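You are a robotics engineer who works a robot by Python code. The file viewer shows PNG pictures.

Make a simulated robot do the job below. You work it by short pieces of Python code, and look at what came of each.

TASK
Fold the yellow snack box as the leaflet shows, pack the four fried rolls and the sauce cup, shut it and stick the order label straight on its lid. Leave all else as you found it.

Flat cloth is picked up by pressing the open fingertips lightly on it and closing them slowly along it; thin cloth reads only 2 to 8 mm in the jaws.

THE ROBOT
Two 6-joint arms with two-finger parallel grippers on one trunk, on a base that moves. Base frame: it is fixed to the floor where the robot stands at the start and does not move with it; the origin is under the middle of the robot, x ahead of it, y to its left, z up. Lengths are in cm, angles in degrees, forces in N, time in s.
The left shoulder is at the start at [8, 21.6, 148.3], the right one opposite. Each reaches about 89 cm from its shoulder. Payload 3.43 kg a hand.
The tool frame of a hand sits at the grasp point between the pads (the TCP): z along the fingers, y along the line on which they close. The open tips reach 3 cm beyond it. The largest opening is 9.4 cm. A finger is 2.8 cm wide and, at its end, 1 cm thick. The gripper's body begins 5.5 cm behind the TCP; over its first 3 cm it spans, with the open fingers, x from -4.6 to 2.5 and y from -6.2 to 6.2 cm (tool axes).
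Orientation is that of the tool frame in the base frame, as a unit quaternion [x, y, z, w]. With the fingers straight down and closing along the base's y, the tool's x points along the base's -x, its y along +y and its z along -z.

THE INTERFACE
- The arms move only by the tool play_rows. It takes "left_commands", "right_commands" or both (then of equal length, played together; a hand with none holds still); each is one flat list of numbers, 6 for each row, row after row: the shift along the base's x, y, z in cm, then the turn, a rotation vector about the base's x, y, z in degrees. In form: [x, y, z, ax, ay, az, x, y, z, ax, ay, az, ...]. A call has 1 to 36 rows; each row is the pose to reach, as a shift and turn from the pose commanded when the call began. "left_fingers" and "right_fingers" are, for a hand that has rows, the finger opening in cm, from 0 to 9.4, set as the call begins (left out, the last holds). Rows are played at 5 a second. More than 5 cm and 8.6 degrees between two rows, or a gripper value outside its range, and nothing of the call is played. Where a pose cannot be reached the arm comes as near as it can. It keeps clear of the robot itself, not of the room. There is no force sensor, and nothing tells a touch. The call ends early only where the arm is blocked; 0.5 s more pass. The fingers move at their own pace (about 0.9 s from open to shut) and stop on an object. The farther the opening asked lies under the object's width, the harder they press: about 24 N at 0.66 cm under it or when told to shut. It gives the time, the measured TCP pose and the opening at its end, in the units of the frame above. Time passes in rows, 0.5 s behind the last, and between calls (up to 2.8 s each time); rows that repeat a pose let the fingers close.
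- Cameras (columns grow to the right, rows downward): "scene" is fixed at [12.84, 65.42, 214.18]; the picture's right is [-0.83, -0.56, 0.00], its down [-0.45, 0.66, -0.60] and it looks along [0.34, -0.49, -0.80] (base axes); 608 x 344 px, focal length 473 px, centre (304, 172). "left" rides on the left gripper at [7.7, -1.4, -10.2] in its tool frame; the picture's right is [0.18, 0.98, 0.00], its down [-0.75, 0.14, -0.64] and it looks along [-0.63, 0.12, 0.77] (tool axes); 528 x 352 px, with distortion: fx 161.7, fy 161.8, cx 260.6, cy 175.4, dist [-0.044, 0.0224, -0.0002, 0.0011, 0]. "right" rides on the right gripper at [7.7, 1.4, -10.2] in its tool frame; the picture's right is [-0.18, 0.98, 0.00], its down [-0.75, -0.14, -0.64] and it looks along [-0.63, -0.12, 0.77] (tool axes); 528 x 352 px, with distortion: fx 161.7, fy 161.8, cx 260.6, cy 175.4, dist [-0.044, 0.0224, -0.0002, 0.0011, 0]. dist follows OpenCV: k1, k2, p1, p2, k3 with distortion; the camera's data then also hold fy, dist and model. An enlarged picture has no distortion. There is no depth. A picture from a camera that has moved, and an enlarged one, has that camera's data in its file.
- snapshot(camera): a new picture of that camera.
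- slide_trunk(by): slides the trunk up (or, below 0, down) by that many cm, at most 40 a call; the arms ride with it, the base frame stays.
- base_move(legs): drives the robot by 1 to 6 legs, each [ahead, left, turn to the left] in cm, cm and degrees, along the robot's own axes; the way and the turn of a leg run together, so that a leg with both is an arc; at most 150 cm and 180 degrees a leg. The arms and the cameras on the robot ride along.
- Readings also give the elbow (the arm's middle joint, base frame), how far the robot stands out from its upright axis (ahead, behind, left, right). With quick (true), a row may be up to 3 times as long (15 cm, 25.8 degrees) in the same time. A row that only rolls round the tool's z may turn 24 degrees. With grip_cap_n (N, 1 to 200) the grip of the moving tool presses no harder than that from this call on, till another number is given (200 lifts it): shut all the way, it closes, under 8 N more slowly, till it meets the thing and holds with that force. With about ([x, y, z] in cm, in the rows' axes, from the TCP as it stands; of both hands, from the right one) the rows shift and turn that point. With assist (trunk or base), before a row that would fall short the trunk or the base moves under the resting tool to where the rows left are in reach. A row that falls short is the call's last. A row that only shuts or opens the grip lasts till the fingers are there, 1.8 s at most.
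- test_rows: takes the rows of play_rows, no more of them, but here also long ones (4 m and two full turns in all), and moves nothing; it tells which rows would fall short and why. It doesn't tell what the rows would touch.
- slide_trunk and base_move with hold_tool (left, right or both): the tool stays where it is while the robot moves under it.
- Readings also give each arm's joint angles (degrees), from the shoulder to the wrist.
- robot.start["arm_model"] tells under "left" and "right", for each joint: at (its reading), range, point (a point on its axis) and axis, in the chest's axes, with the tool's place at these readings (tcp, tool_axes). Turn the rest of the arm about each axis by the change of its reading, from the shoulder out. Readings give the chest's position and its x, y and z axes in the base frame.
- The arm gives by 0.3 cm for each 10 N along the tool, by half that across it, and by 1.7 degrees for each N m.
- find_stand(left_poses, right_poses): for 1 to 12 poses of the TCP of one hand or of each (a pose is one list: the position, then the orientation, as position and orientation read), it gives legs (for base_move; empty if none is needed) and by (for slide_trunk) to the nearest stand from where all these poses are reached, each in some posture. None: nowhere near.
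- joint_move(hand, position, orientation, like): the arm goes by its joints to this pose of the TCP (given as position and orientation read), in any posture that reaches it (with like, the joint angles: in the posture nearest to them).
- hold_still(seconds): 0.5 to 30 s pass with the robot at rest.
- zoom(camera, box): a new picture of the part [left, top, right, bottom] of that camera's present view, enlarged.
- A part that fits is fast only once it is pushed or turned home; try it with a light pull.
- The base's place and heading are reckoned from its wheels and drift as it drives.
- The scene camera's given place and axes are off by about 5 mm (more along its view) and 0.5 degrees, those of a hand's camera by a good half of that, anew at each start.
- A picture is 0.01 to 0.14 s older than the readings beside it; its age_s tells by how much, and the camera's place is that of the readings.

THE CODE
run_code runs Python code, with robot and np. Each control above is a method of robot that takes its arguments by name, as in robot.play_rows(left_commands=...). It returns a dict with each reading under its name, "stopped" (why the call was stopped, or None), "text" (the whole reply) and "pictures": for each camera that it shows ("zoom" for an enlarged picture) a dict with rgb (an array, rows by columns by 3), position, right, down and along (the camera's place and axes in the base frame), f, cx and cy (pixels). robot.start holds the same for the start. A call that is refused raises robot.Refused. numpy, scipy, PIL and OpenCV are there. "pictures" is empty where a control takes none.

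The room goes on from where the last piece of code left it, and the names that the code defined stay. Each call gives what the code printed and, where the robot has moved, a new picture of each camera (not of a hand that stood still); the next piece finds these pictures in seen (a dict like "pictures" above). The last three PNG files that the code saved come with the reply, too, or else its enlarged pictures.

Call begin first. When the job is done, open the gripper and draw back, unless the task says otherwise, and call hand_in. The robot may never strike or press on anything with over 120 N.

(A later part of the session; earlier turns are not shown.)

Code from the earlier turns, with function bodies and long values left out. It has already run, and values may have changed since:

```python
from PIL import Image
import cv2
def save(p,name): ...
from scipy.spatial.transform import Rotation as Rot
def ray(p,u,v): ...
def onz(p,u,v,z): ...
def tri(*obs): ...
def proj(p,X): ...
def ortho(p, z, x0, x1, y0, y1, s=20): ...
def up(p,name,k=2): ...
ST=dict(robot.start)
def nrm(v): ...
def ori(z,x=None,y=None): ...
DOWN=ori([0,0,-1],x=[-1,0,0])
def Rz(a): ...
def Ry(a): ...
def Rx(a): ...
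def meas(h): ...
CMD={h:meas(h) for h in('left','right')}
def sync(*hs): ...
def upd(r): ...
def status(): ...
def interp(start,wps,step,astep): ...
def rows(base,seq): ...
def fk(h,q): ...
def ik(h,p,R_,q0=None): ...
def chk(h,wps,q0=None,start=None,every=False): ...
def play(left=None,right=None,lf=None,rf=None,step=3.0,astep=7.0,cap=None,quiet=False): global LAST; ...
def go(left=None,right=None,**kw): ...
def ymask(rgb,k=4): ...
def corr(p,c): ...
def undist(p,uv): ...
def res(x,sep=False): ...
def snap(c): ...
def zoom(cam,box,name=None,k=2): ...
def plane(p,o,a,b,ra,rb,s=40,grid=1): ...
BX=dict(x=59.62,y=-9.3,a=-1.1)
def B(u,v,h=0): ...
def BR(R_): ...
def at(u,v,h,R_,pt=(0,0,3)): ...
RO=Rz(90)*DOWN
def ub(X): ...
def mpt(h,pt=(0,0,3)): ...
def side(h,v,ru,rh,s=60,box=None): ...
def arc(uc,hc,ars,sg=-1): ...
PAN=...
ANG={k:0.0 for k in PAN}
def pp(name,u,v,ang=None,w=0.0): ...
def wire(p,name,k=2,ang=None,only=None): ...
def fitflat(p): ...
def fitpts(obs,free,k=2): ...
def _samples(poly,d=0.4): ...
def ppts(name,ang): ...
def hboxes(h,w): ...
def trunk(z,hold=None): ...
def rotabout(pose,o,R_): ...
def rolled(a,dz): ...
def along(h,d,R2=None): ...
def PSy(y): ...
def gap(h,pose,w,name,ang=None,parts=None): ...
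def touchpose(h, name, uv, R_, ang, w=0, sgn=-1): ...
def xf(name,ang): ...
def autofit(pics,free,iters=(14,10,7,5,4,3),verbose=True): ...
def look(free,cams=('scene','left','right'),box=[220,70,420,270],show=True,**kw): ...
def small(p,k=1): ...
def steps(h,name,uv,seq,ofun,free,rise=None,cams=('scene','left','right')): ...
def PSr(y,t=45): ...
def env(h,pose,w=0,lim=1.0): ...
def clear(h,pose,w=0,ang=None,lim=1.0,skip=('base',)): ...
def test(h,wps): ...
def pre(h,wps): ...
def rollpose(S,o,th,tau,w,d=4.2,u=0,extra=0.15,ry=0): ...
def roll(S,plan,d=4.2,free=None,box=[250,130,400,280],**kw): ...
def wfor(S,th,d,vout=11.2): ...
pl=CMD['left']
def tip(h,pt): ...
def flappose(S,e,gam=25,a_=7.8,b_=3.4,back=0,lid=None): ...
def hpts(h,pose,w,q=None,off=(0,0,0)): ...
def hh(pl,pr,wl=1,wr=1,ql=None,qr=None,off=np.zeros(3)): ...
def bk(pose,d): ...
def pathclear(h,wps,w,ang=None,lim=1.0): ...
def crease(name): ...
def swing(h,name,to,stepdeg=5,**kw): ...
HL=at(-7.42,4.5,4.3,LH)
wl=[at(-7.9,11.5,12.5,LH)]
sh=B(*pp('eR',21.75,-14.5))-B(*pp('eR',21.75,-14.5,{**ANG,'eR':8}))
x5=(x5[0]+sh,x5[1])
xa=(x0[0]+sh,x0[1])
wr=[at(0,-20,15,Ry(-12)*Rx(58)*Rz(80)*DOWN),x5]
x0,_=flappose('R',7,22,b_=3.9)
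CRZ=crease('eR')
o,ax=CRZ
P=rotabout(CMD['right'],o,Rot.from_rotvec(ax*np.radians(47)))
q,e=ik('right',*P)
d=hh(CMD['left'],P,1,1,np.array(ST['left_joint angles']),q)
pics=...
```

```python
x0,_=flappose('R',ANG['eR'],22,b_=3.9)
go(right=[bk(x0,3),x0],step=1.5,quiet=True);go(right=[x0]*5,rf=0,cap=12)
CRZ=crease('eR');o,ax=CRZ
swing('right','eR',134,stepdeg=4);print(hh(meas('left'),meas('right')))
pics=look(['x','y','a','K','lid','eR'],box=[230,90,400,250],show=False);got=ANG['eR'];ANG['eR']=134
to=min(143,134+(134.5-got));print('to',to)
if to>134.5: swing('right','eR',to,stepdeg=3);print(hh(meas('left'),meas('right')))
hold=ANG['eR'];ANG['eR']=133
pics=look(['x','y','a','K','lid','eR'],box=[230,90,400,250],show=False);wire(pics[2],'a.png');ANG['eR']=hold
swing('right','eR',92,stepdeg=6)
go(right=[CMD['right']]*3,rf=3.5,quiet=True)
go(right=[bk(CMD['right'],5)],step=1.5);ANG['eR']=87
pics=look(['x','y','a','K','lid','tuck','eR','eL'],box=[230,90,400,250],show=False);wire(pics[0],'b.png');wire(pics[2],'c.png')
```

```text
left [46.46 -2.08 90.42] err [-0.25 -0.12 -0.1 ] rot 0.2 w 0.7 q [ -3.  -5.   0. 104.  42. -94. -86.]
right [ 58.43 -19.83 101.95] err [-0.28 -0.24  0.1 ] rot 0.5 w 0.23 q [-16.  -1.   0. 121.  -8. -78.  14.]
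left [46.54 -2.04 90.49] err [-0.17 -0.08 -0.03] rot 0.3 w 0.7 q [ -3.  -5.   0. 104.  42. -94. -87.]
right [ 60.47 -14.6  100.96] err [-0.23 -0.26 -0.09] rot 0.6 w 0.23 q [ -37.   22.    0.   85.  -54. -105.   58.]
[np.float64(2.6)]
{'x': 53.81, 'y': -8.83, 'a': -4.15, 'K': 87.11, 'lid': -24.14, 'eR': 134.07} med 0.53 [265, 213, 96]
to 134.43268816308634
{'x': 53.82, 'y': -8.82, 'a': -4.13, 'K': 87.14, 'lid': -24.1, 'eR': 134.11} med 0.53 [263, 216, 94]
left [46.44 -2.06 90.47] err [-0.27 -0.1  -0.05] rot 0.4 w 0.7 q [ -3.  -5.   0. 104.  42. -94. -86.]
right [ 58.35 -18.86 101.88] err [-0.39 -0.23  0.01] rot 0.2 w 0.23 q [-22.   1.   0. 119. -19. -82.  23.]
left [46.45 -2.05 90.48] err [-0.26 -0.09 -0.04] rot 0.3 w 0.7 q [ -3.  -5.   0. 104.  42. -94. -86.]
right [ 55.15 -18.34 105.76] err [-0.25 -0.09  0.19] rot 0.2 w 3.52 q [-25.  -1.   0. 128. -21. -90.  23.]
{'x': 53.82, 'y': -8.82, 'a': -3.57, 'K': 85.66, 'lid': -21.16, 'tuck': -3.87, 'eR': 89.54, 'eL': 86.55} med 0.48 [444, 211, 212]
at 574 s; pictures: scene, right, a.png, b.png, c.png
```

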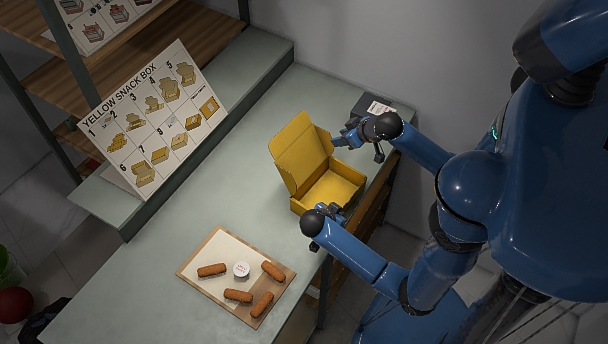

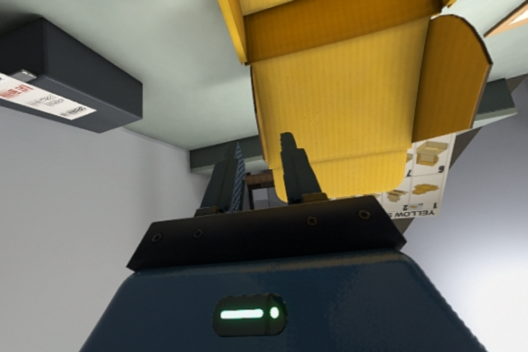

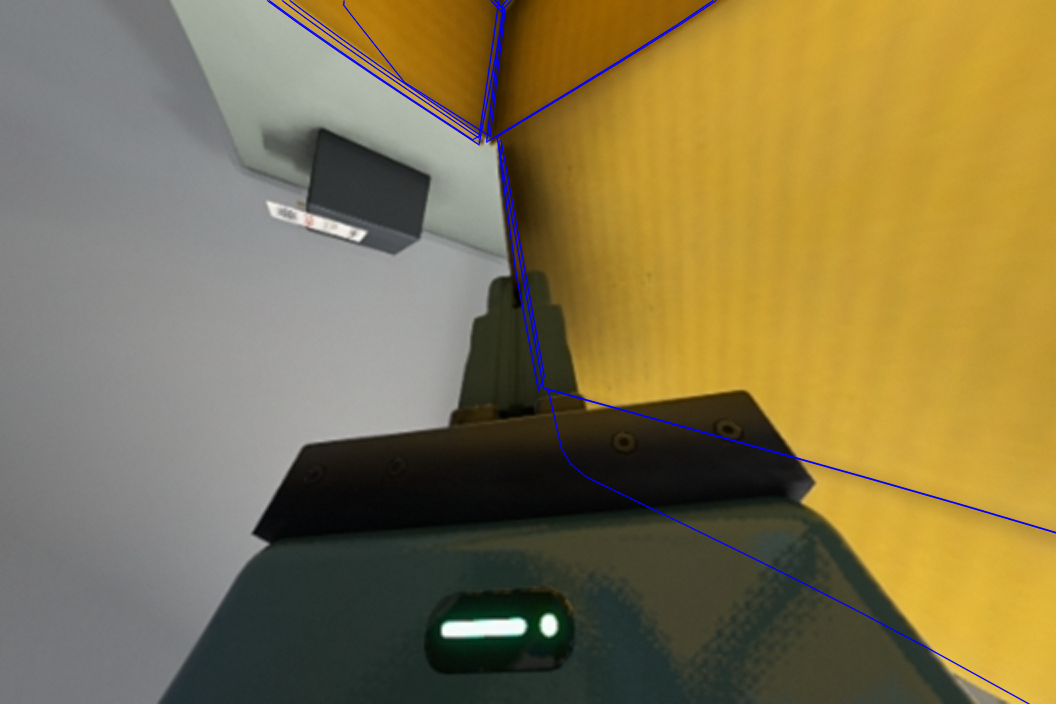

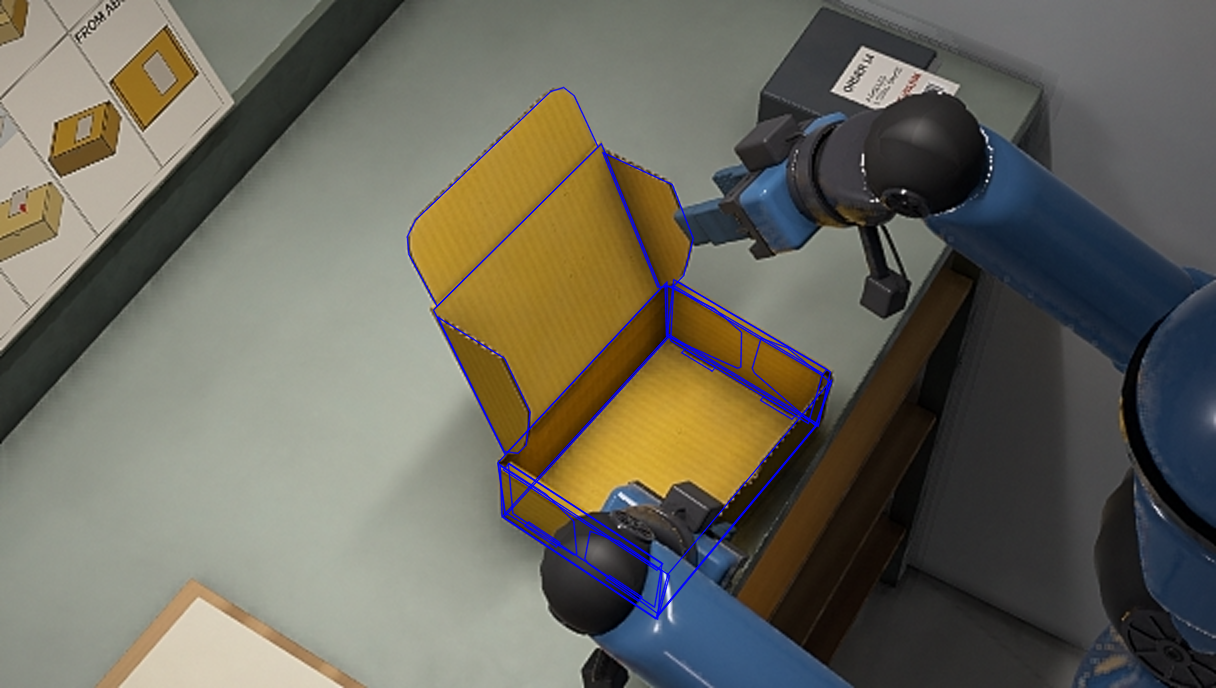

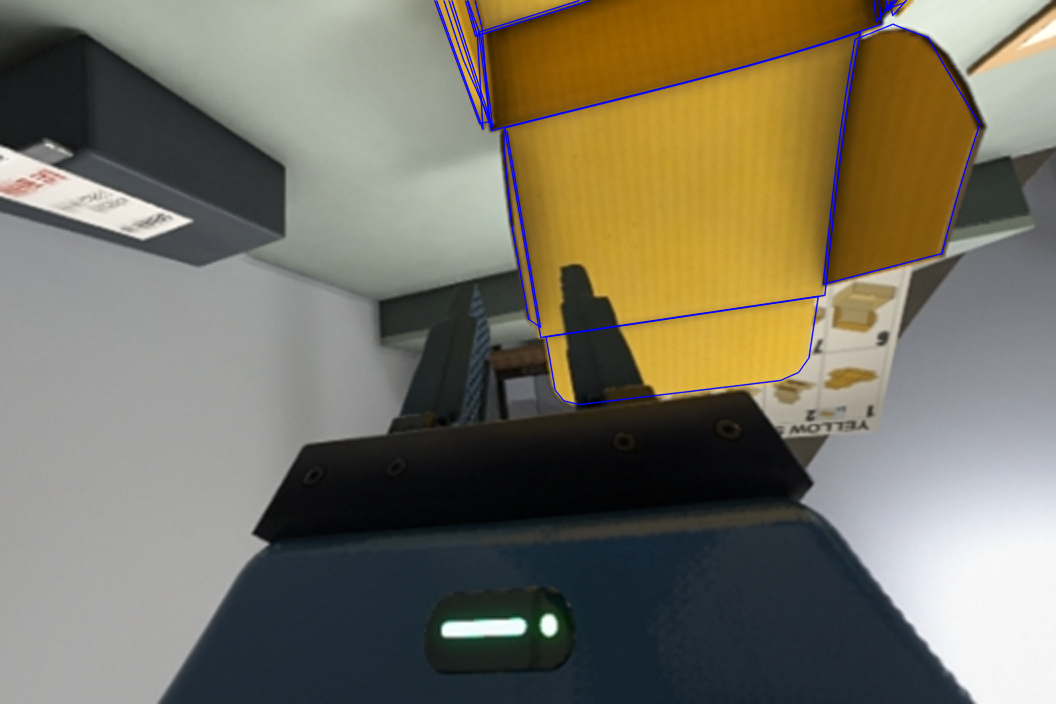

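```python
def tuckpose(t,gam=20,b_=3.9,v_=-7.2,back=0,flip=1,lid=None,S='R'):
    an=dict(ANG);an['tuck']=t
    if lid is not None: an['lid']=lid
    X=pp('tuck',27.85+b_,v_,an);eb=pp('tuck',28.85+b_,v_,an)-X;ev=np.array([0,1. if S=='R' else -1.,0])
    g=np.radians(gam);z=np.cos(g)*ev-np.sin(g)*eb;x=flip*(np.cos(g)*eb+np.sin(g)*ev)
    return at(*(X-z*back),Rot.from_matrix(np.c_[x,np.cross(z,x),z])),{'tuck':t,'lid':an['lid']}
ql=np.array(ST['left_joint angles'])
for gam in(5,20):
 for flip in(1,-1):
  q=None;print('gam',gam,flip)
  for t,b in((-3,4),(-3,0),(30,0),(60,0),(92,0),(48,4)):
    x_,a=tuckpose(t,gam,back=b,flip=flip)
    q,err=ik('right',*x_,q if q is not None else [10,30,0,60,70,-95,-80 if flip<0 else 100])
    print(t,np.round(q),round(err,2),fk('right',q)[2][5],[s for s in clear('right',x_,0.6 if b==0 else 3.5,a,lim=1.0) if '/tuck' not in s])
```

```text
gam 5 1
-3 [  15.   37.    0.   50.   85. -104.  115.] 0.0 [ 68.24 -44.38 109.  ] []
-3 [  11.   36.    0.   53.   85. -100.  116.] 0.0 [ 68.33 -40.39 108.7 ] []
30 [ 11.  28.   0.  66.  86. -98.  90.] 0.0 [ 65.03 -40.19 109.4 ] []
60 [ 12.  23.   0.  73.  86. -96.  61.] 0.0 [ 62.13 -40.01 108.38] []
92 [ 12.  20.   0.  74.  88. -94.  27.] 0.0 [ 60.05 -39.88 105.86] ['tip-/eR 0.2', 'fin-/eR 0.5']
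48 [  16.   26.    0.   70.   86. -101.   73.] 0.0 [ 62.84 -44.04 109.3 ] []
gam 5 -1
-3 [  15.   37.    0.   50.   85. -104.  -65.] 0.0 [ 68.23 -44.38 109.02] []
-3 [  11.   36.    0.   53.   85. -100.  -64.] 0.0 [ 68.31 -40.39 108.71] []
30 [ 11.  28.   0.  66.  86. -98. -90.] 0.0 [ 65.01 -40.19 109.41] []
60 [  12.   23.    0.   73.   86.  -96. -119.] 0.0 [ 62.12 -40.01 108.38] []
92 [  12.   20.    0.   74.   88.  -94. -153.] 0.0 [ 60.04 -39.88 105.84] ['tip+/eR 0.2', 'fin+/eR 0.5']
48 [  16.   26.    0.   70.   86. -101. -107.] 0.0 [ 62.82 -44.04 109.29] []
gam 20 1
-3 [  13.   44.    0.   50.   73. -109.  118.] 0.0 [ 71.68 -43.04 115.16] []
-3 [   9.   41.    0.   53.   73. -106.  119.] 0.0 [ 71.26 -39.25 113.96] []
30 [  10.   28.    0.   78.   72. -100.   99.] 0.0 [ 64.64 -38.83 115.38] []
60 [ 11.  18.   0.  90.  73. -91.  72.] 0.0 [ 58.83 -38.47 113.32] []
92 [ 11.  10.   0.  91.  80. -81.  35.] 0.0 [ 54.65 -38.21 108.24] ['tip-/eR 0.4', 'fin-/eR 0.5']
48 [ 15.  22.   0.  88.  74. -99.  84.] 0.0 [ 60.26 -42.33 115.77] []
gam 20 -1
-3 [  13.   43.    0.   50.   73. -109.  -62.] 0.0 [ 71.67 -43.04 115.18] []
-3 [   9.   41.    0.   53.   73. -106.  -61.] 0.0 [ 71.25 -39.24 113.97] []
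30 [  10.   28.    0.   78.   72. -100.  -81.] 0.0 [ 64.63 -38.83 115.38] []
60 [  11.   18.    0.   90.   73.  -91. -108.] 0.0 [ 58.81 -38.47 113.31] []
92 [  11.   10.    0.   91.   80.  -81. -145.] 0.0 [ 54.64 -38.21 108.23] ['tip+/eR 0.4', 'fin+/eR 0.5']
48 [ 15.  22.   0.  88.  74. -99. -96.] 0.0 [ 60.24 -42.32 115.77] []
at 574 s; pictures: none, as the robot has not moved
```

```python
ANG.update(K=85.3,lid=-21.5,tuck=-2.5)
x5,_=tuckpose(-2.5,12,b_=4.1,back=5,flip=-1)
wr=[at(3,-18,20,Ry(-25)*Rx(45)*Rz(45)*DOWN),(x5[0]+[-3,-3,-1],x5[1]),x5]
pathclear('right',wr,3.5,lim=1.5);print(pre('right',wr))
go(right=wr)
pics=look(['x','y','a','K','lid','tuck','eR','eL'],box=[230,90,400,250],show=False);wire(pics[0],'b.png');wire(pics[2],'c.png')
```

```text
[]
left [46.48 -2.04 90.47] err [-0.23 -0.08 -0.05] rot 0.3 w 0.7 q [ -3.  -5.   0. 104.  42. -94. -86.]
right [ 69.2  -25.   108.57] err [-0.21 -0.15  0.12] rot 0.1 w 3.52 q [  15.   41.    0.   49.   79. -107.  -64.]
{'x': 53.83, 'y': -8.78, 'a': -3.55, 'K': 85.77, 'lid': -21.52, 'tuck': -3.32, 'eR': 89.97, 'eL': 86.94} med 0.44 [457, 209, 92]
at 578 s; pictures: scene, right, b.png, c.png
```

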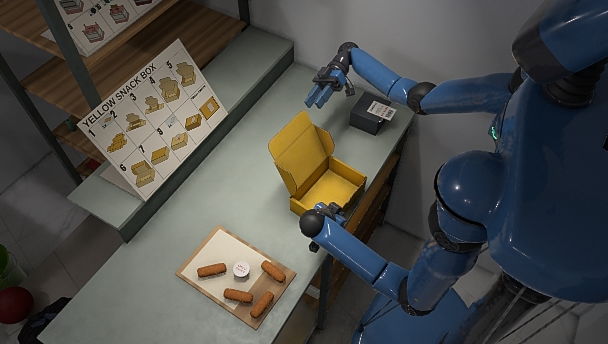

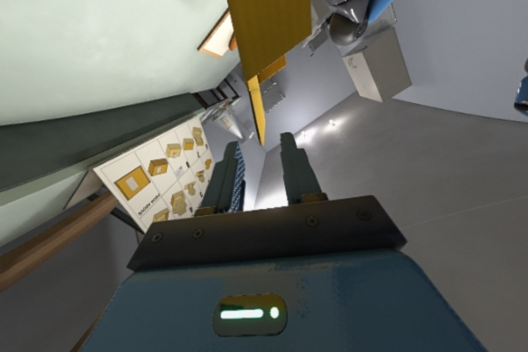

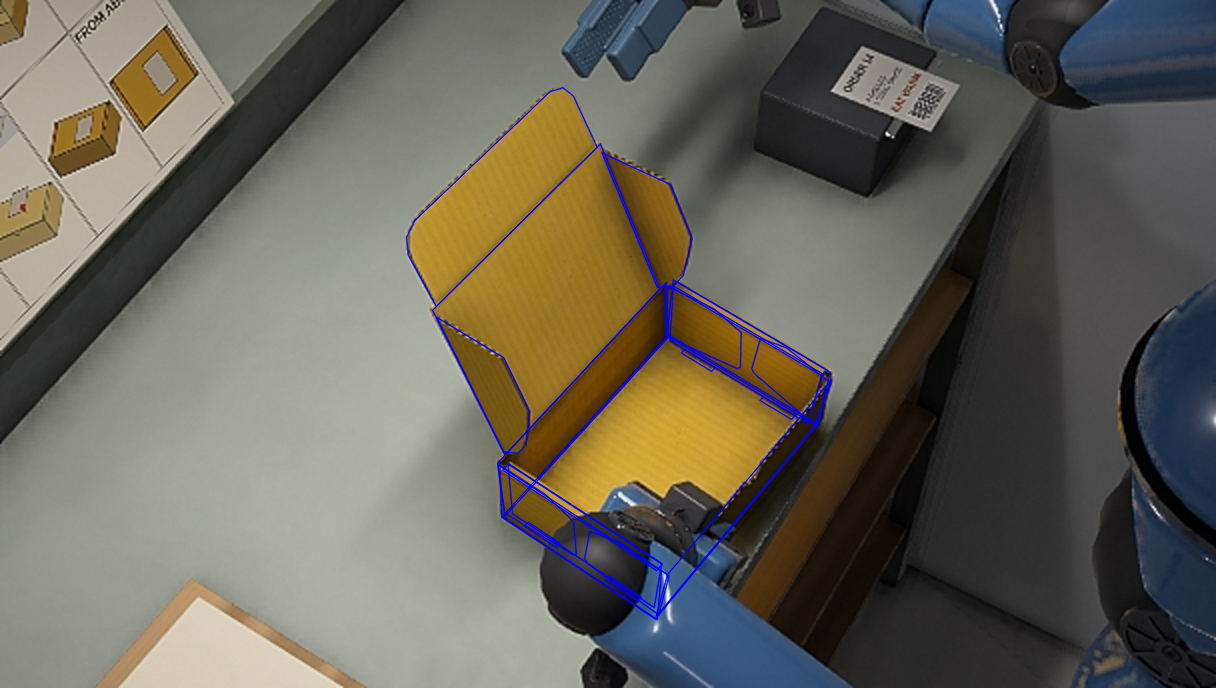

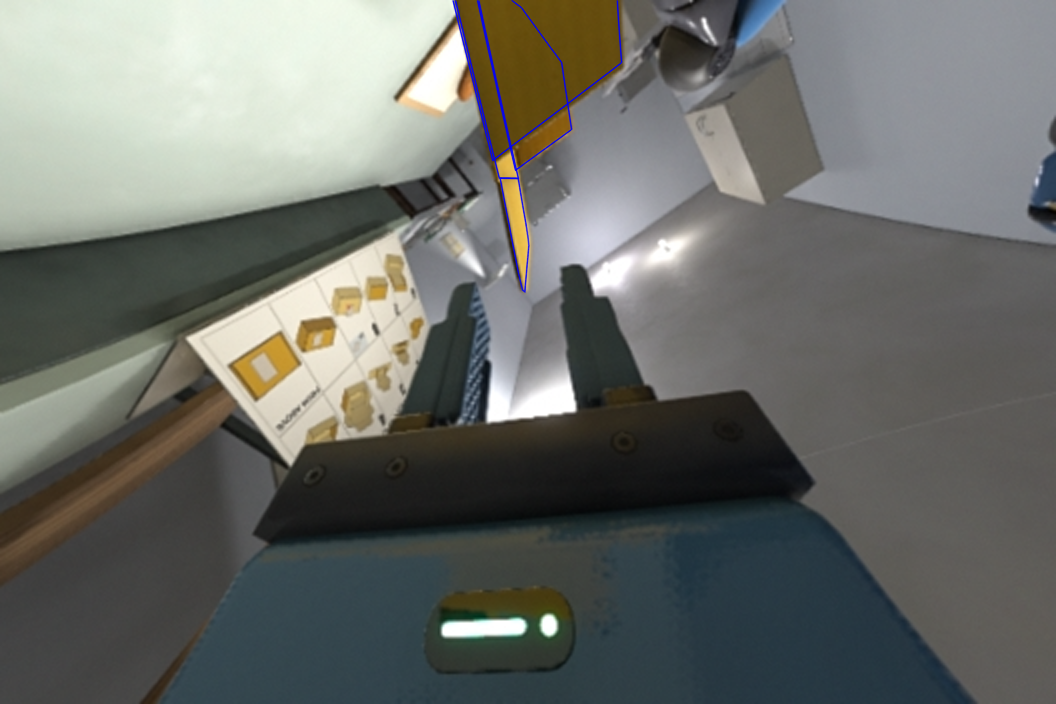

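```python
x0,_=tuckpose(-3,12,b_=4.1,v_=-7.4,flip=-1);x0=(x0[0]+[0.15,0.1,-0.1],x0[1])
go(right=[x0],step=1.5,quiet=True);go(right=[x0]*5,rf=0,cap=10)
ANG['tuck']=-3
def crease2(name):
    o=B(*pp('lid',PAN[name][1][0],0));return o,B(0,-1,0)-B(0,0,0)
CRZ=crease2('tuck');print(CRZ)
swing('right','tuck',50)
pics=look(['x','y','a','K','lid','tuck'],box=[230,90,400,250],show=False);wire(pics[2],'a.png');ANG['tuck']=50
swing('right','tuck',93)
pics=look(['x','y','a','K','lid','tuck'],box=[230,90,400,250],show=False);wire(pics[2],'b.png');wire(pics[0],'c.png');ANG['tuck']=93
```

```text
left [46.46 -2.05 90.47] err [-0.25 -0.09 -0.05] rot 0.3 w 0.7 q [ -3.  -5.   0. 104.  42. -94. -86.]
right [ 68.98 -20.17 107.61] err [-0.25 -0.19  0.12] rot 0.2 w 0.22 q [  10.   38.    0.   53.   80. -103.  -62.]
(array([ 67.45,  -9.63, 103.45]), array([-0.06, -1.  ,  0.  ]))
left [46.46 -2.07 90.48] err [-0.25 -0.11 -0.04] rot 0.2 w 0.7 q [ -3.  -5.   0. 104.  42. -94. -86.]
right [ 64.82 -19.87 107.97] err [-0.23 -0.15  0.16] rot 0.5 w 0.27 q [  12.   23.    0.   79.   80.  -96. -103.]
{'x': 53.83, 'y': -8.82, 'a': -3.55, 'K': 86.31, 'lid': -21.18, 'tuck': 49.83} med 0.49 [451, 218, 84]
left [46.46 -2.05 90.48] err [-0.25 -0.09 -0.04] rot 0.2 w 0.7 q [ -3.  -5.   0. 104.  42. -94. -86.]
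right [ 62.32 -19.62 105.45] err [-0.23 -0.05  0.02] rot 0.3 w 0.22 q [  12.   14.    0.   83.   85.  -88. -150.]
{'x': 53.86, 'y': -8.8, 'a': -3.21, 'K': 85.62, 'lid': -19.72, 'tuck': 90.43} med 0.48 [458, 218, 173]
at 587 s; pictures: scene, right, a.png, b.png, c.png
```

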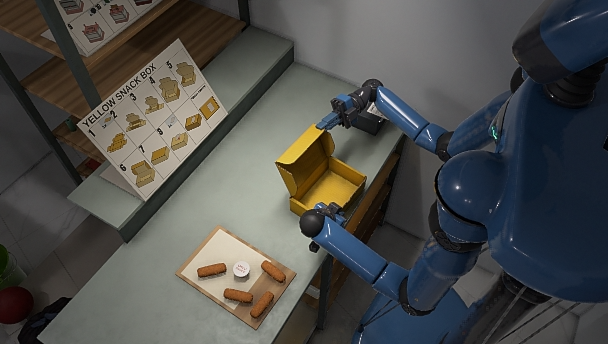

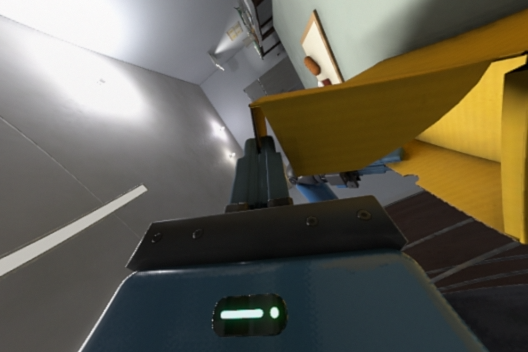

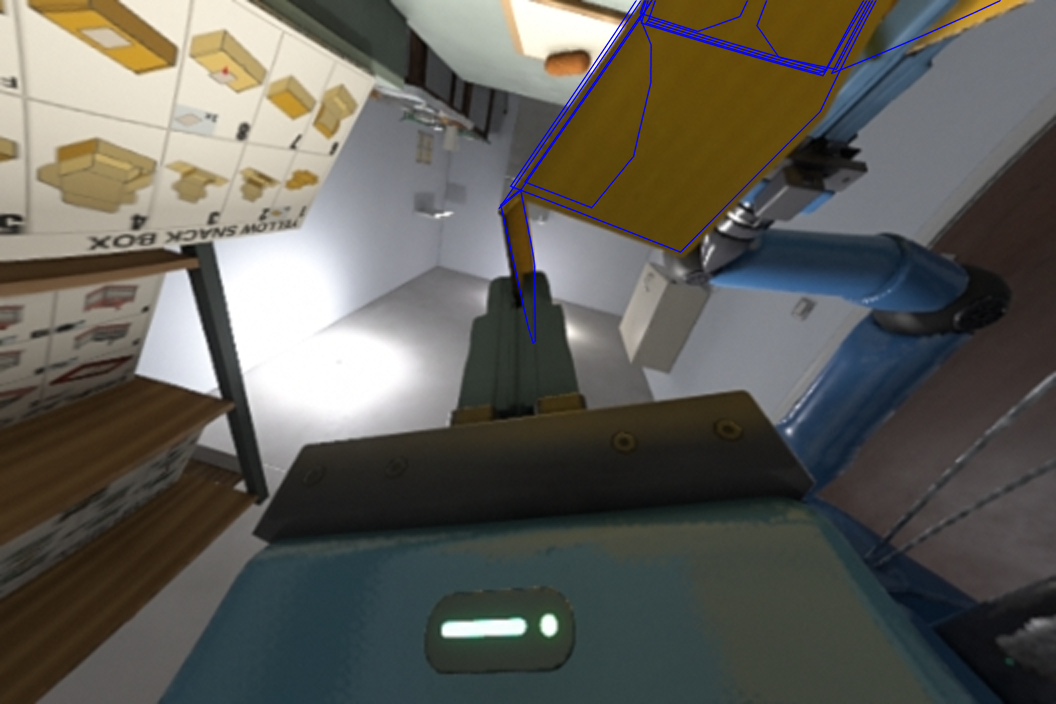

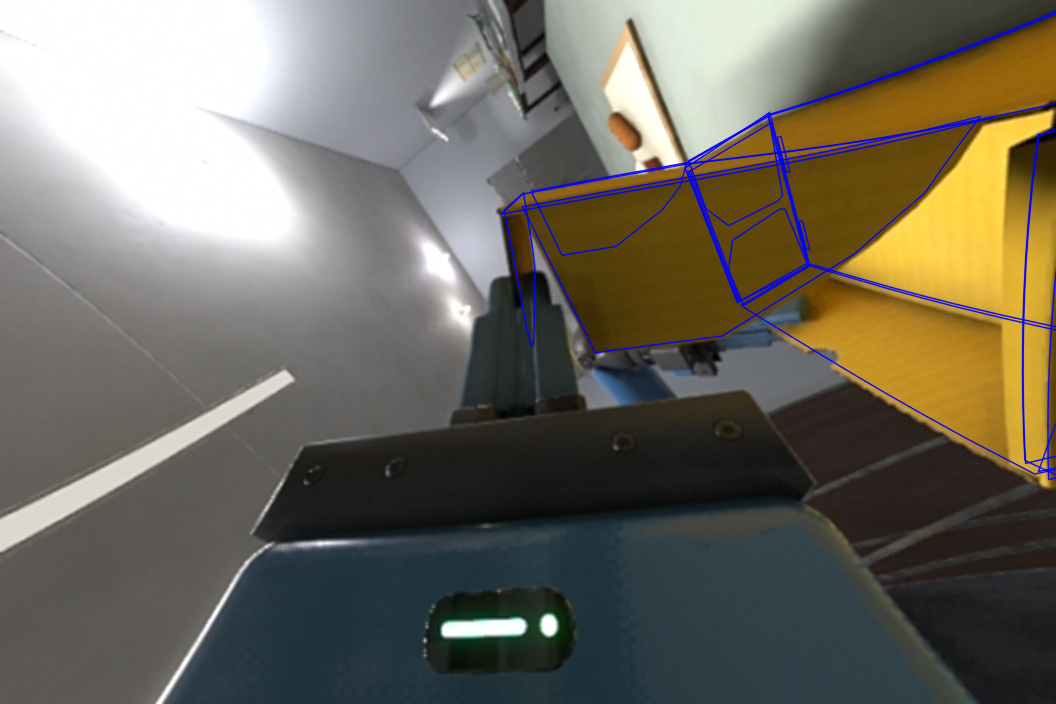

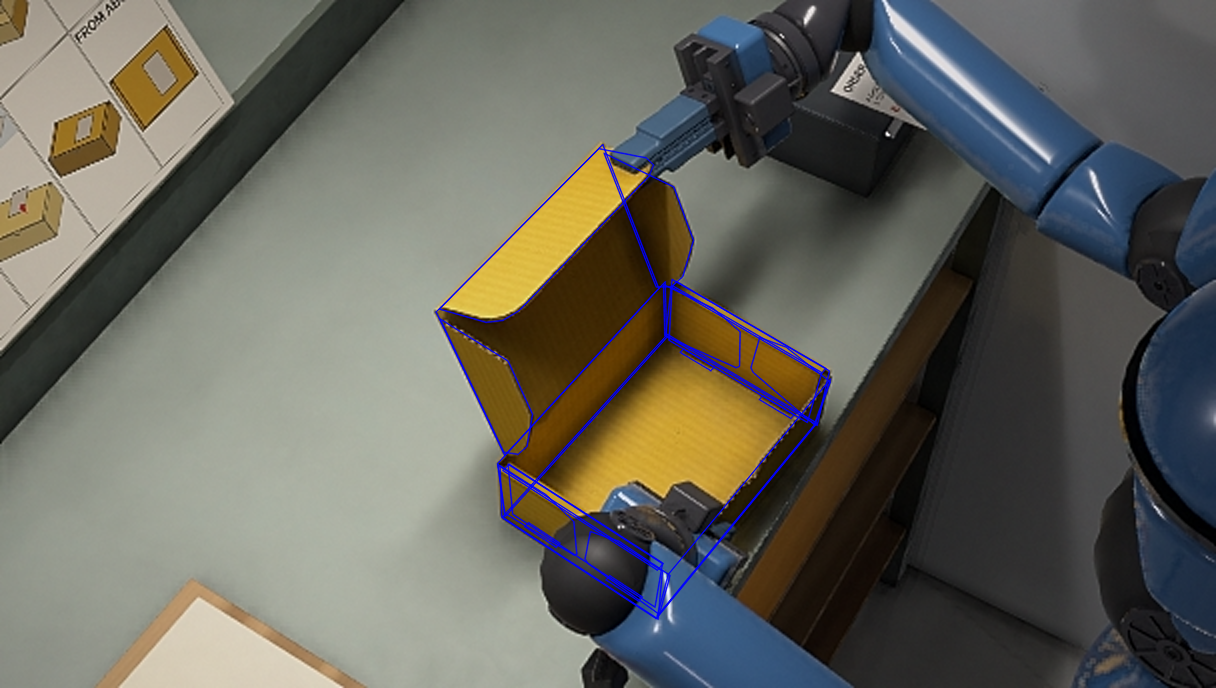

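```python
swing('right','tuck',52,quiet=True)
ANG['lid']=-21;CRZ=(B(*pp('K',13.95,0)),B(0,-1,0)-B(0,0,0))
swing('right','lid',-31,stepdeg=3,quiet=True)
go(right=[CMD['right']]*3,rf=3.5,quiet=True)
go(right=[bk(CMD['right'],7)],step=1.5,quiet=True)
go(left=[CMD['left']]*3,lf=3.3,quiet=True);go(left=[bk(CMD['left'],12)])
ANG.update(lid=-27,tuck=48)
pics=look(['x','y','a','F','K','lid','tuck','eL','eR'],box=[230,90,400,250],show=False);wire(pics[2],'b.png');wire(pics[0],'c.png')
p=zoom('scene',[170,225,305,335],'a.png')
```

```text
left [46.15  6.12 99.47] err [-0.32  0.03  0.05] rot 0.2 w 3.29 q [  12.   -2.    0.  118.   47. -115.  -85.]
right [ 66.67 -26.66 108.39] err [-0.25  0.02  0.19] rot 0.2 w 3.51 q [  18.   30.    0.   68.   80. -103. -100.]
{'x': 53.81, 'y': -8.77, 'a': -3.24, 'F': 84.98, 'K': 86.09, 'lid': -26.42, 'tuck': 51.16, 'eL': 88.13, 'eR': 89.12} med 0.33 [495, 524, 158]
at 596 s; pictures: scene, right, left, b.png, c.png, a.png
```

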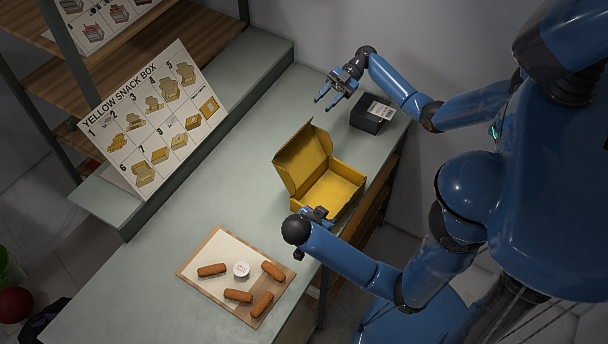

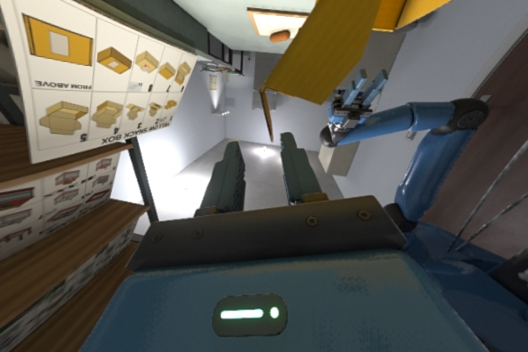

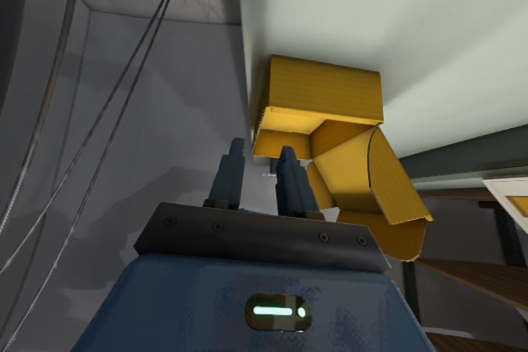

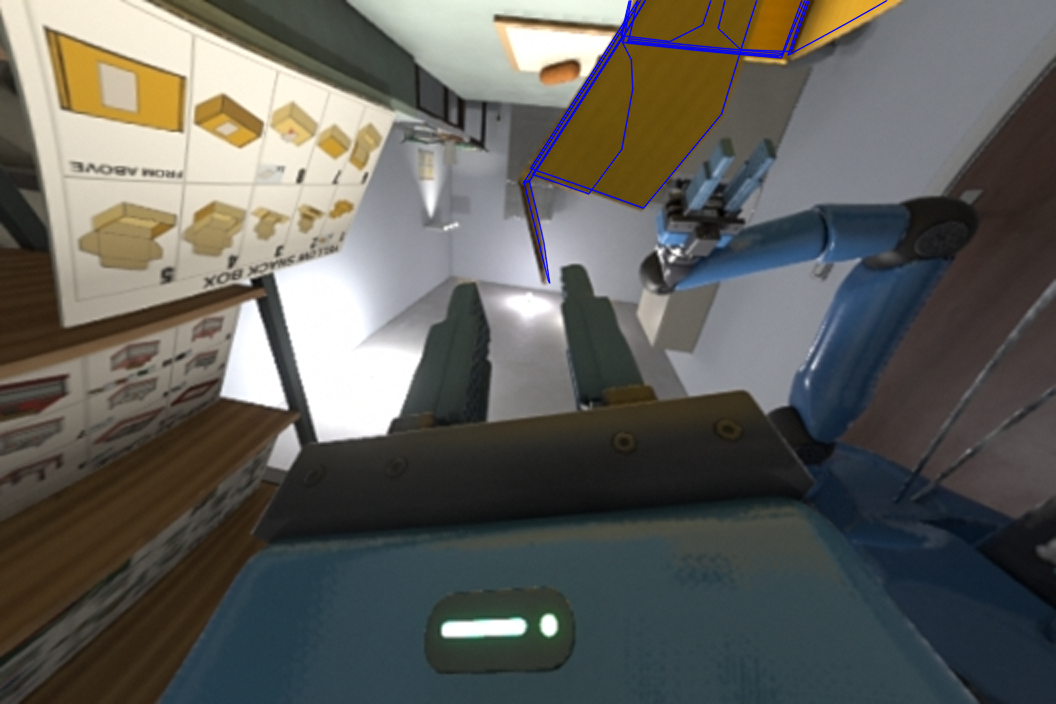

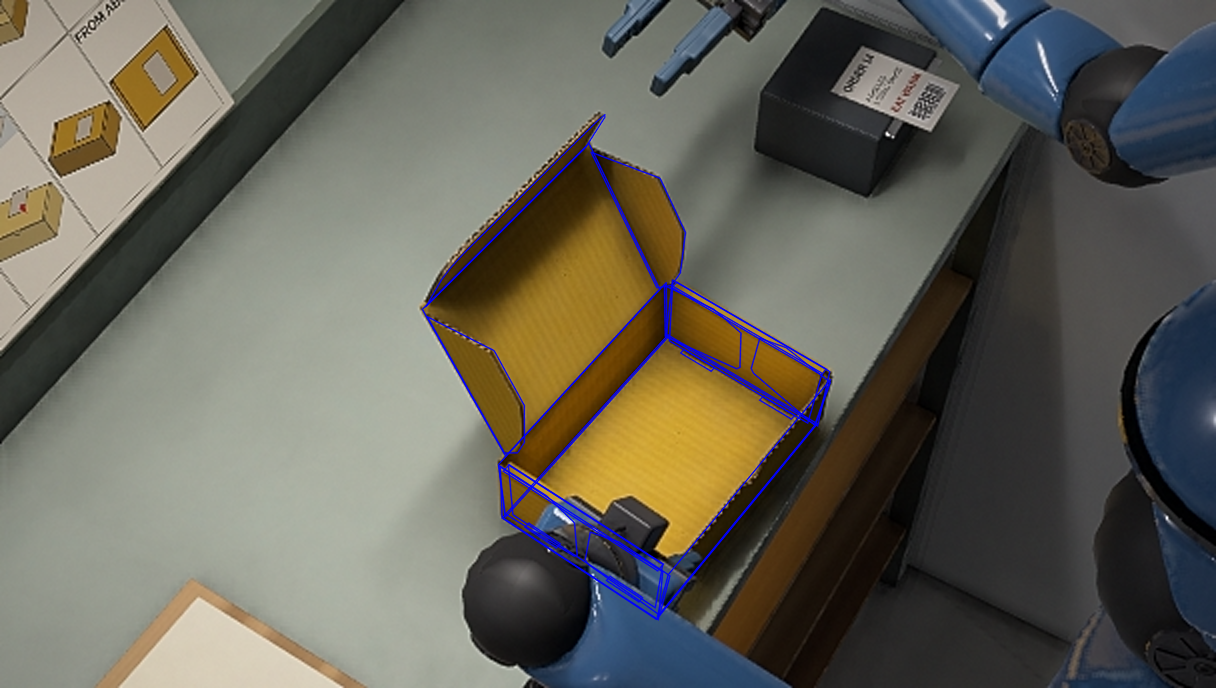

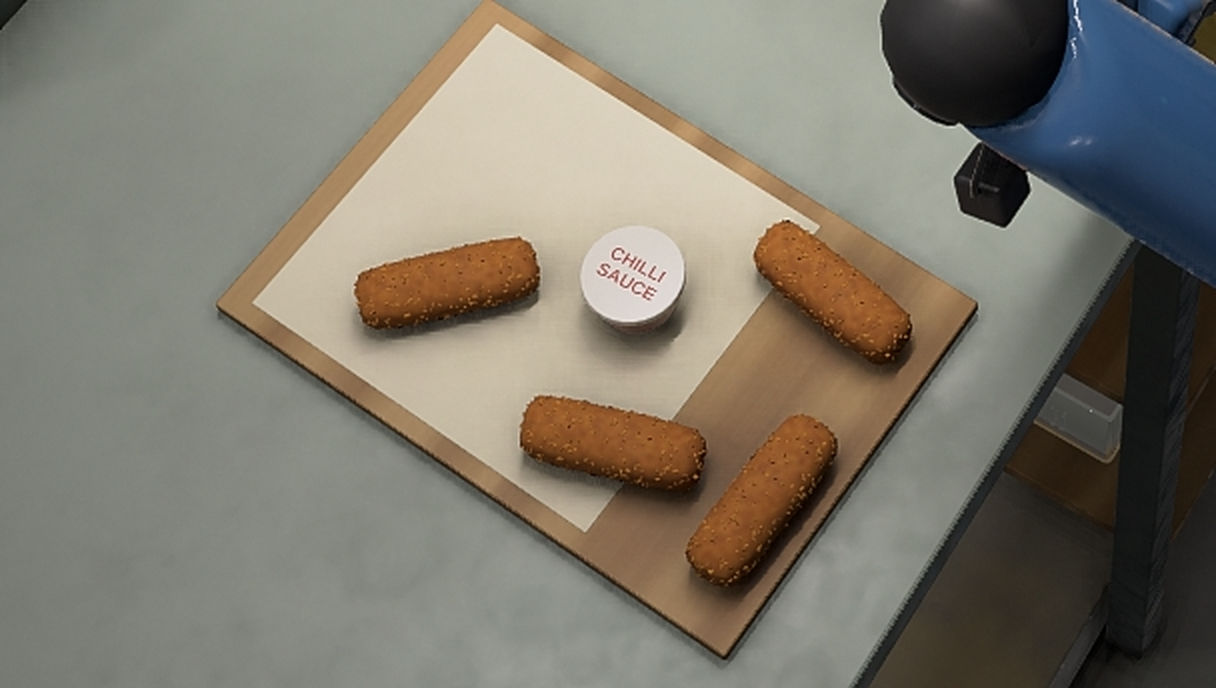

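```python
ps=zoom('scene',[185,240,300,330])
wr=[at(5,-24,20,Ry(-15)*Rx(55)*RO),at(-6,-22,15,Ry(-25)*Rx(20)*Rz(45)*DOWN)]
wl=[(np.array([50,14,101.]),Ry(-20)*Rx(-20)*Rz(-45)*DOWN),(np.array([63,27,98.]),Ry(-12)*DOWN)]
pathclear('right',wr,3.5,lim=2);pathclear('left',wl,9,lim=2);print(pre('right',wr),pre('left',wl))
go(left=wl,right=wr,lf=9.4)
pl=snap('left');up(pl,'a.png')
Image.fromarray(np.hstack([ortho(ps,86.0,45,80,15,42,22),ortho(pl,86.0,45,80,15,42,22)])).save('b.png')
```

```text
right [ 56.86 -35.44 105.66] ['wrist/wall 1.9']
[(array([ 56.9, -35.4, 105.7]), array([  29.,   17.,    0.,   97.,   63., -115.,  -95.]), 0.41)] []
PRECHECK
  right
  (array([ 56.9, -35.4, 105.7]), array([  29.,   17.,    0.,   97.,   63., -115.,  -95.]), 0.41)
Traceback (most recent call last):
  File "code129", line 5, in <module>
    go(left=wl,right=wr,lf=9.4)
    ~~^^^^^^^^^^^^^^^^^^^^^^^^^
  File "code11", line 16, in go
    print('PRECHECK',h,*b[:3],sep='\n  ');raise RuntimeError('precheck')
                                          ^^^^^^^^^^^^^^^^^^^^^^^^^^^^^^
RuntimeError: precheck
at 596 s; pictures: 1027_zoom.png
```

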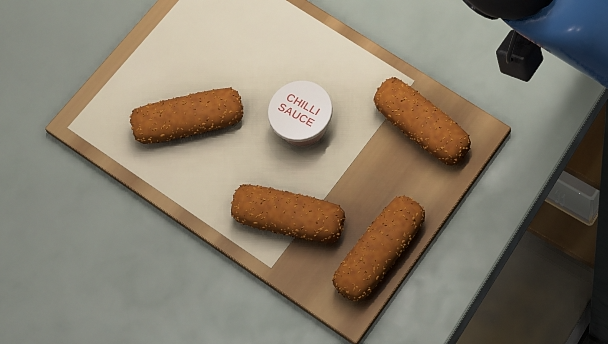

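```python
wr=[at(3,-17,19,Ry(-25)*Rx(55)*RO),at(-6,-20,15,Ry(-28)*Rx(20)*Rz(45)*DOWN)]
pathclear('right',wr,3.5,lim=2);print(pre('right',wr))
go(left=wl,right=wr,lf=9.4)
pl=snap('left');up(pl,'a.png')
Image.fromarray(np.hstack([ortho(ps,86.0,45,80,15,42,22),ortho(pl,86.0,45,80,15,42,22)])).save('b.png')
```

```text
[]
left [62.75 26.97 98.03] err [-0.25 -0.03  0.03] rot 0.2 w 9.37 q [  17.   21.    0.   94.    4. -103.  -16.]
right [ 45.02 -29.78 101.56] err [-0.29 -0.43  0.07] rot 0.3 w 3.51 q [ 16. -15.   0. 138.  26. -98. -54.]
at 600 s; pictures: scene, right, left, a.png, b.png
```

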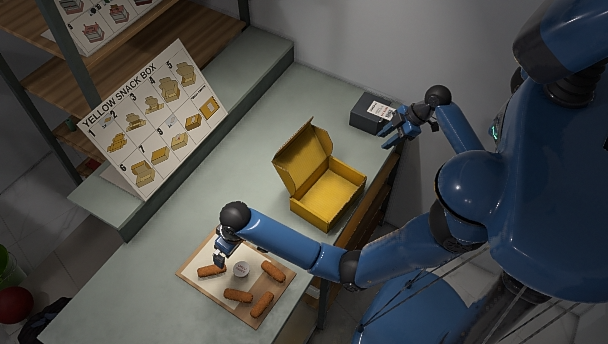

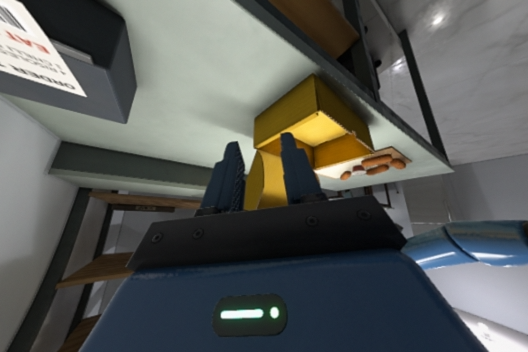

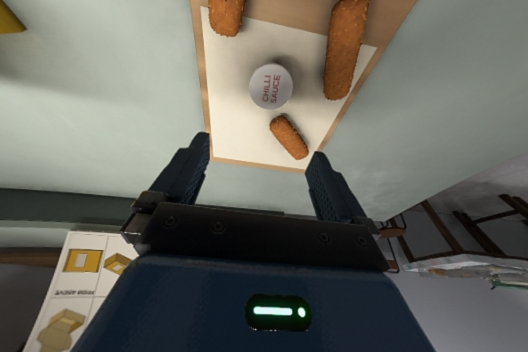

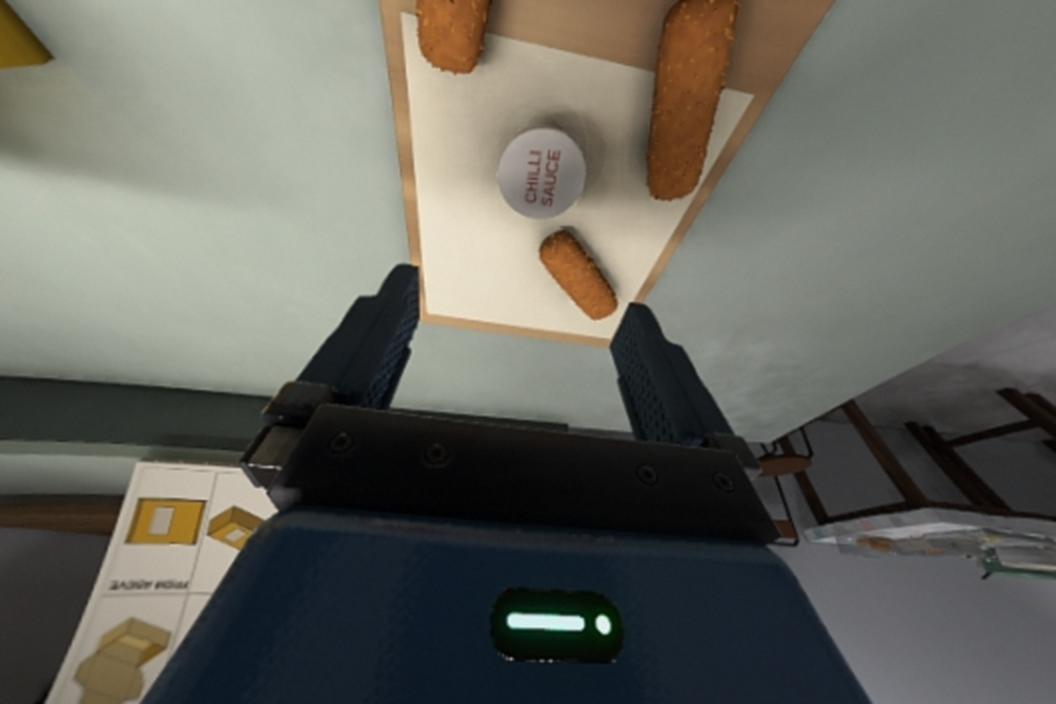

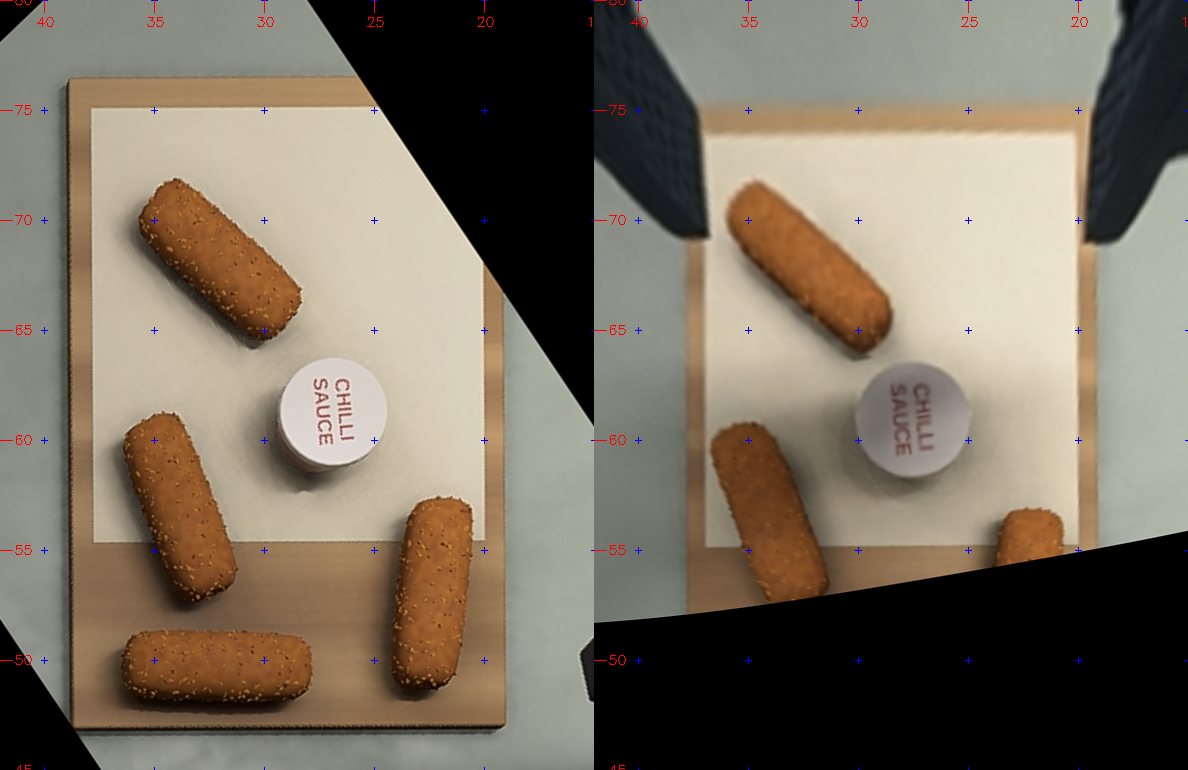

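```python
ROLL={1:(53.0,22.2,-5),2:(68.1,32.1,43),3:(56.8,33.9,18),4:(49.7,32.1,-90)}
TL=10
def rp(x,y,yaw,z):
    R_=Rz(yaw)*Ry(-TL)*DOWN;return (np.array([x,y,z])-R_.apply([0,0,3])+R_.apply([0,0,0.9])*[1,1,0],R_)
def hover(k):
    x,y,yaw=ROLL[k];go(left=[rp(x,y,yaw,90.5)],lf=5.6)
    p=snap('left');im=ortho(p,86.0,x-8,x+8,y-8,y+8,40)
    d=np.array([np.cos(np.radians(yaw)),np.sin(np.radians(yaw))]);n=np.array([-d[1],d[0]])
    P=[np.array([x,y])+d*a+n*b for a,b in((4.3,1.52),(4.3,-1.52),(-4.3,-1.52),(-4.3,1.52))]
    cv2.polylines(im,[np.array([[(y+8-q[1])*40,(x+8-q[0])*40] for q in P]).astype(np.int32)],True,(0,255,0),1)
    Image.fromarray(im).save('a.png');return p
p=hover(1)
```

```text
left [52.39 22.21 93.31] err [-0.25 -0.02 -0.14] rot 0.2 w 5.81 q [  15.    3.    0.  110.    4. -103.  -18.]
right [ 45.   -29.8  101.57] err [-0.31 -0.45  0.08] rot 0.3 w 3.51 q [ 16. -15.   0. 138.  26. -98. -54.]
at 601 s; pictures: scene, left, a.png
```

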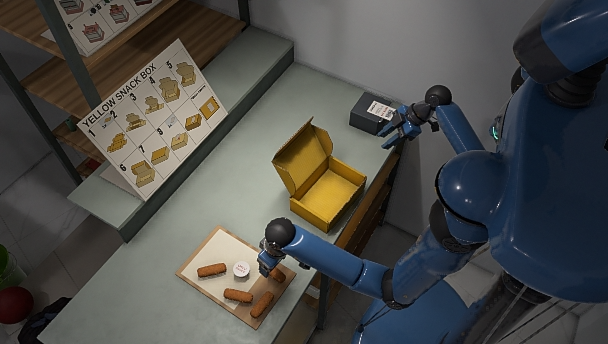

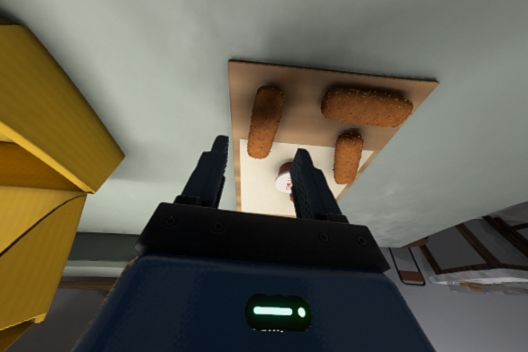

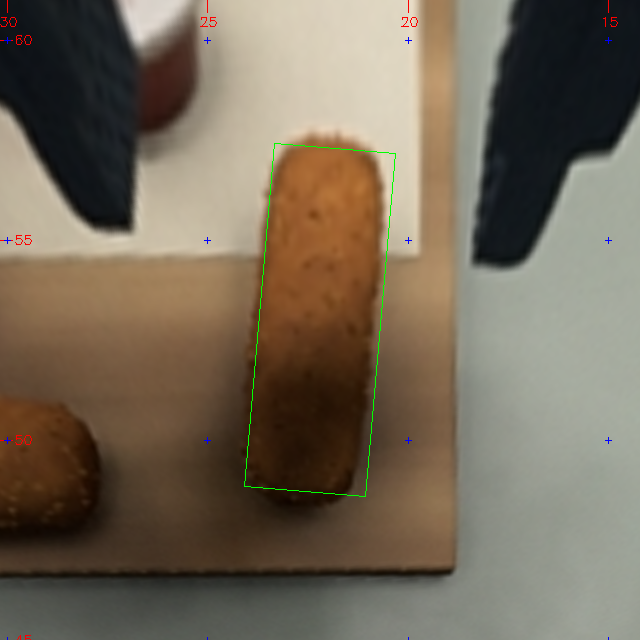

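```python
sync()
def pick(k):
    x,y,yaw=ROLL[k];P=rp(x,y,yaw,85.05);go(left=[P],step=1.5,quiet=True);go(left=[P]*5,lf=0,cap=8,quiet=True)
    print('grip',ST['left_grip_width'],meas('left')[0]-CMD['left'][0])
    go(left=[rp(x,y,yaw,88),rp(x,y,yaw,94)],step=2,quiet=True);print('lifted',ST['left_grip_width'])
def bp(u,v,h):
    X=B(u,v,h);return rp(X[0],X[1],BX['a'],X[2])
pick(1)
go(left=[bp(-1,12,10.5),bp(0,0,10),bp(1,-5,8)])
pics=look(['x','y','a','F','K','lid','tuck','eL','eR'],cams=('scene','left'),box=[230,90,400,250],show=False);wire(pics[1],'a.png')
for P in(bp(2,-6.4,5),bp(2,-6.4,0.75)):print(clear('left',P,3.5,lim=0.8))
```

```text
grip 2.95 [0.04 0.14 0.07]
lifted 2.95
left [ 54.01 -13.86  95.18] err [-0.15 -0.06  0.23] rot 0.2 w 2.95 q [ -36.   18.    0.   93.   -6. -103.   31.]
right [ 45.07 -29.83 101.53] err [ 0.07 -0.03 -0.04] rot 0.2 w 3.51 q [ 16. -15.   0. 138.  26. -98. -54.]
{'x': 53.78, 'y': -8.92, 'a': -3.28, 'F': 86.91, 'K': 85.15, 'lid': -26.84, 'tuck': 55.15, 'eL': 87.99, 'eR': 89.7} med 0.49 [435, 405]
[]
['fin-/sR 0.7', 'fin-/iR 0.5', 'car-/sR 0.7', 'car-/iR 0.7', 'tip+/table 0.5', 'tip-/table 0.5']
at 610 s; pictures: scene, left, a.png
```

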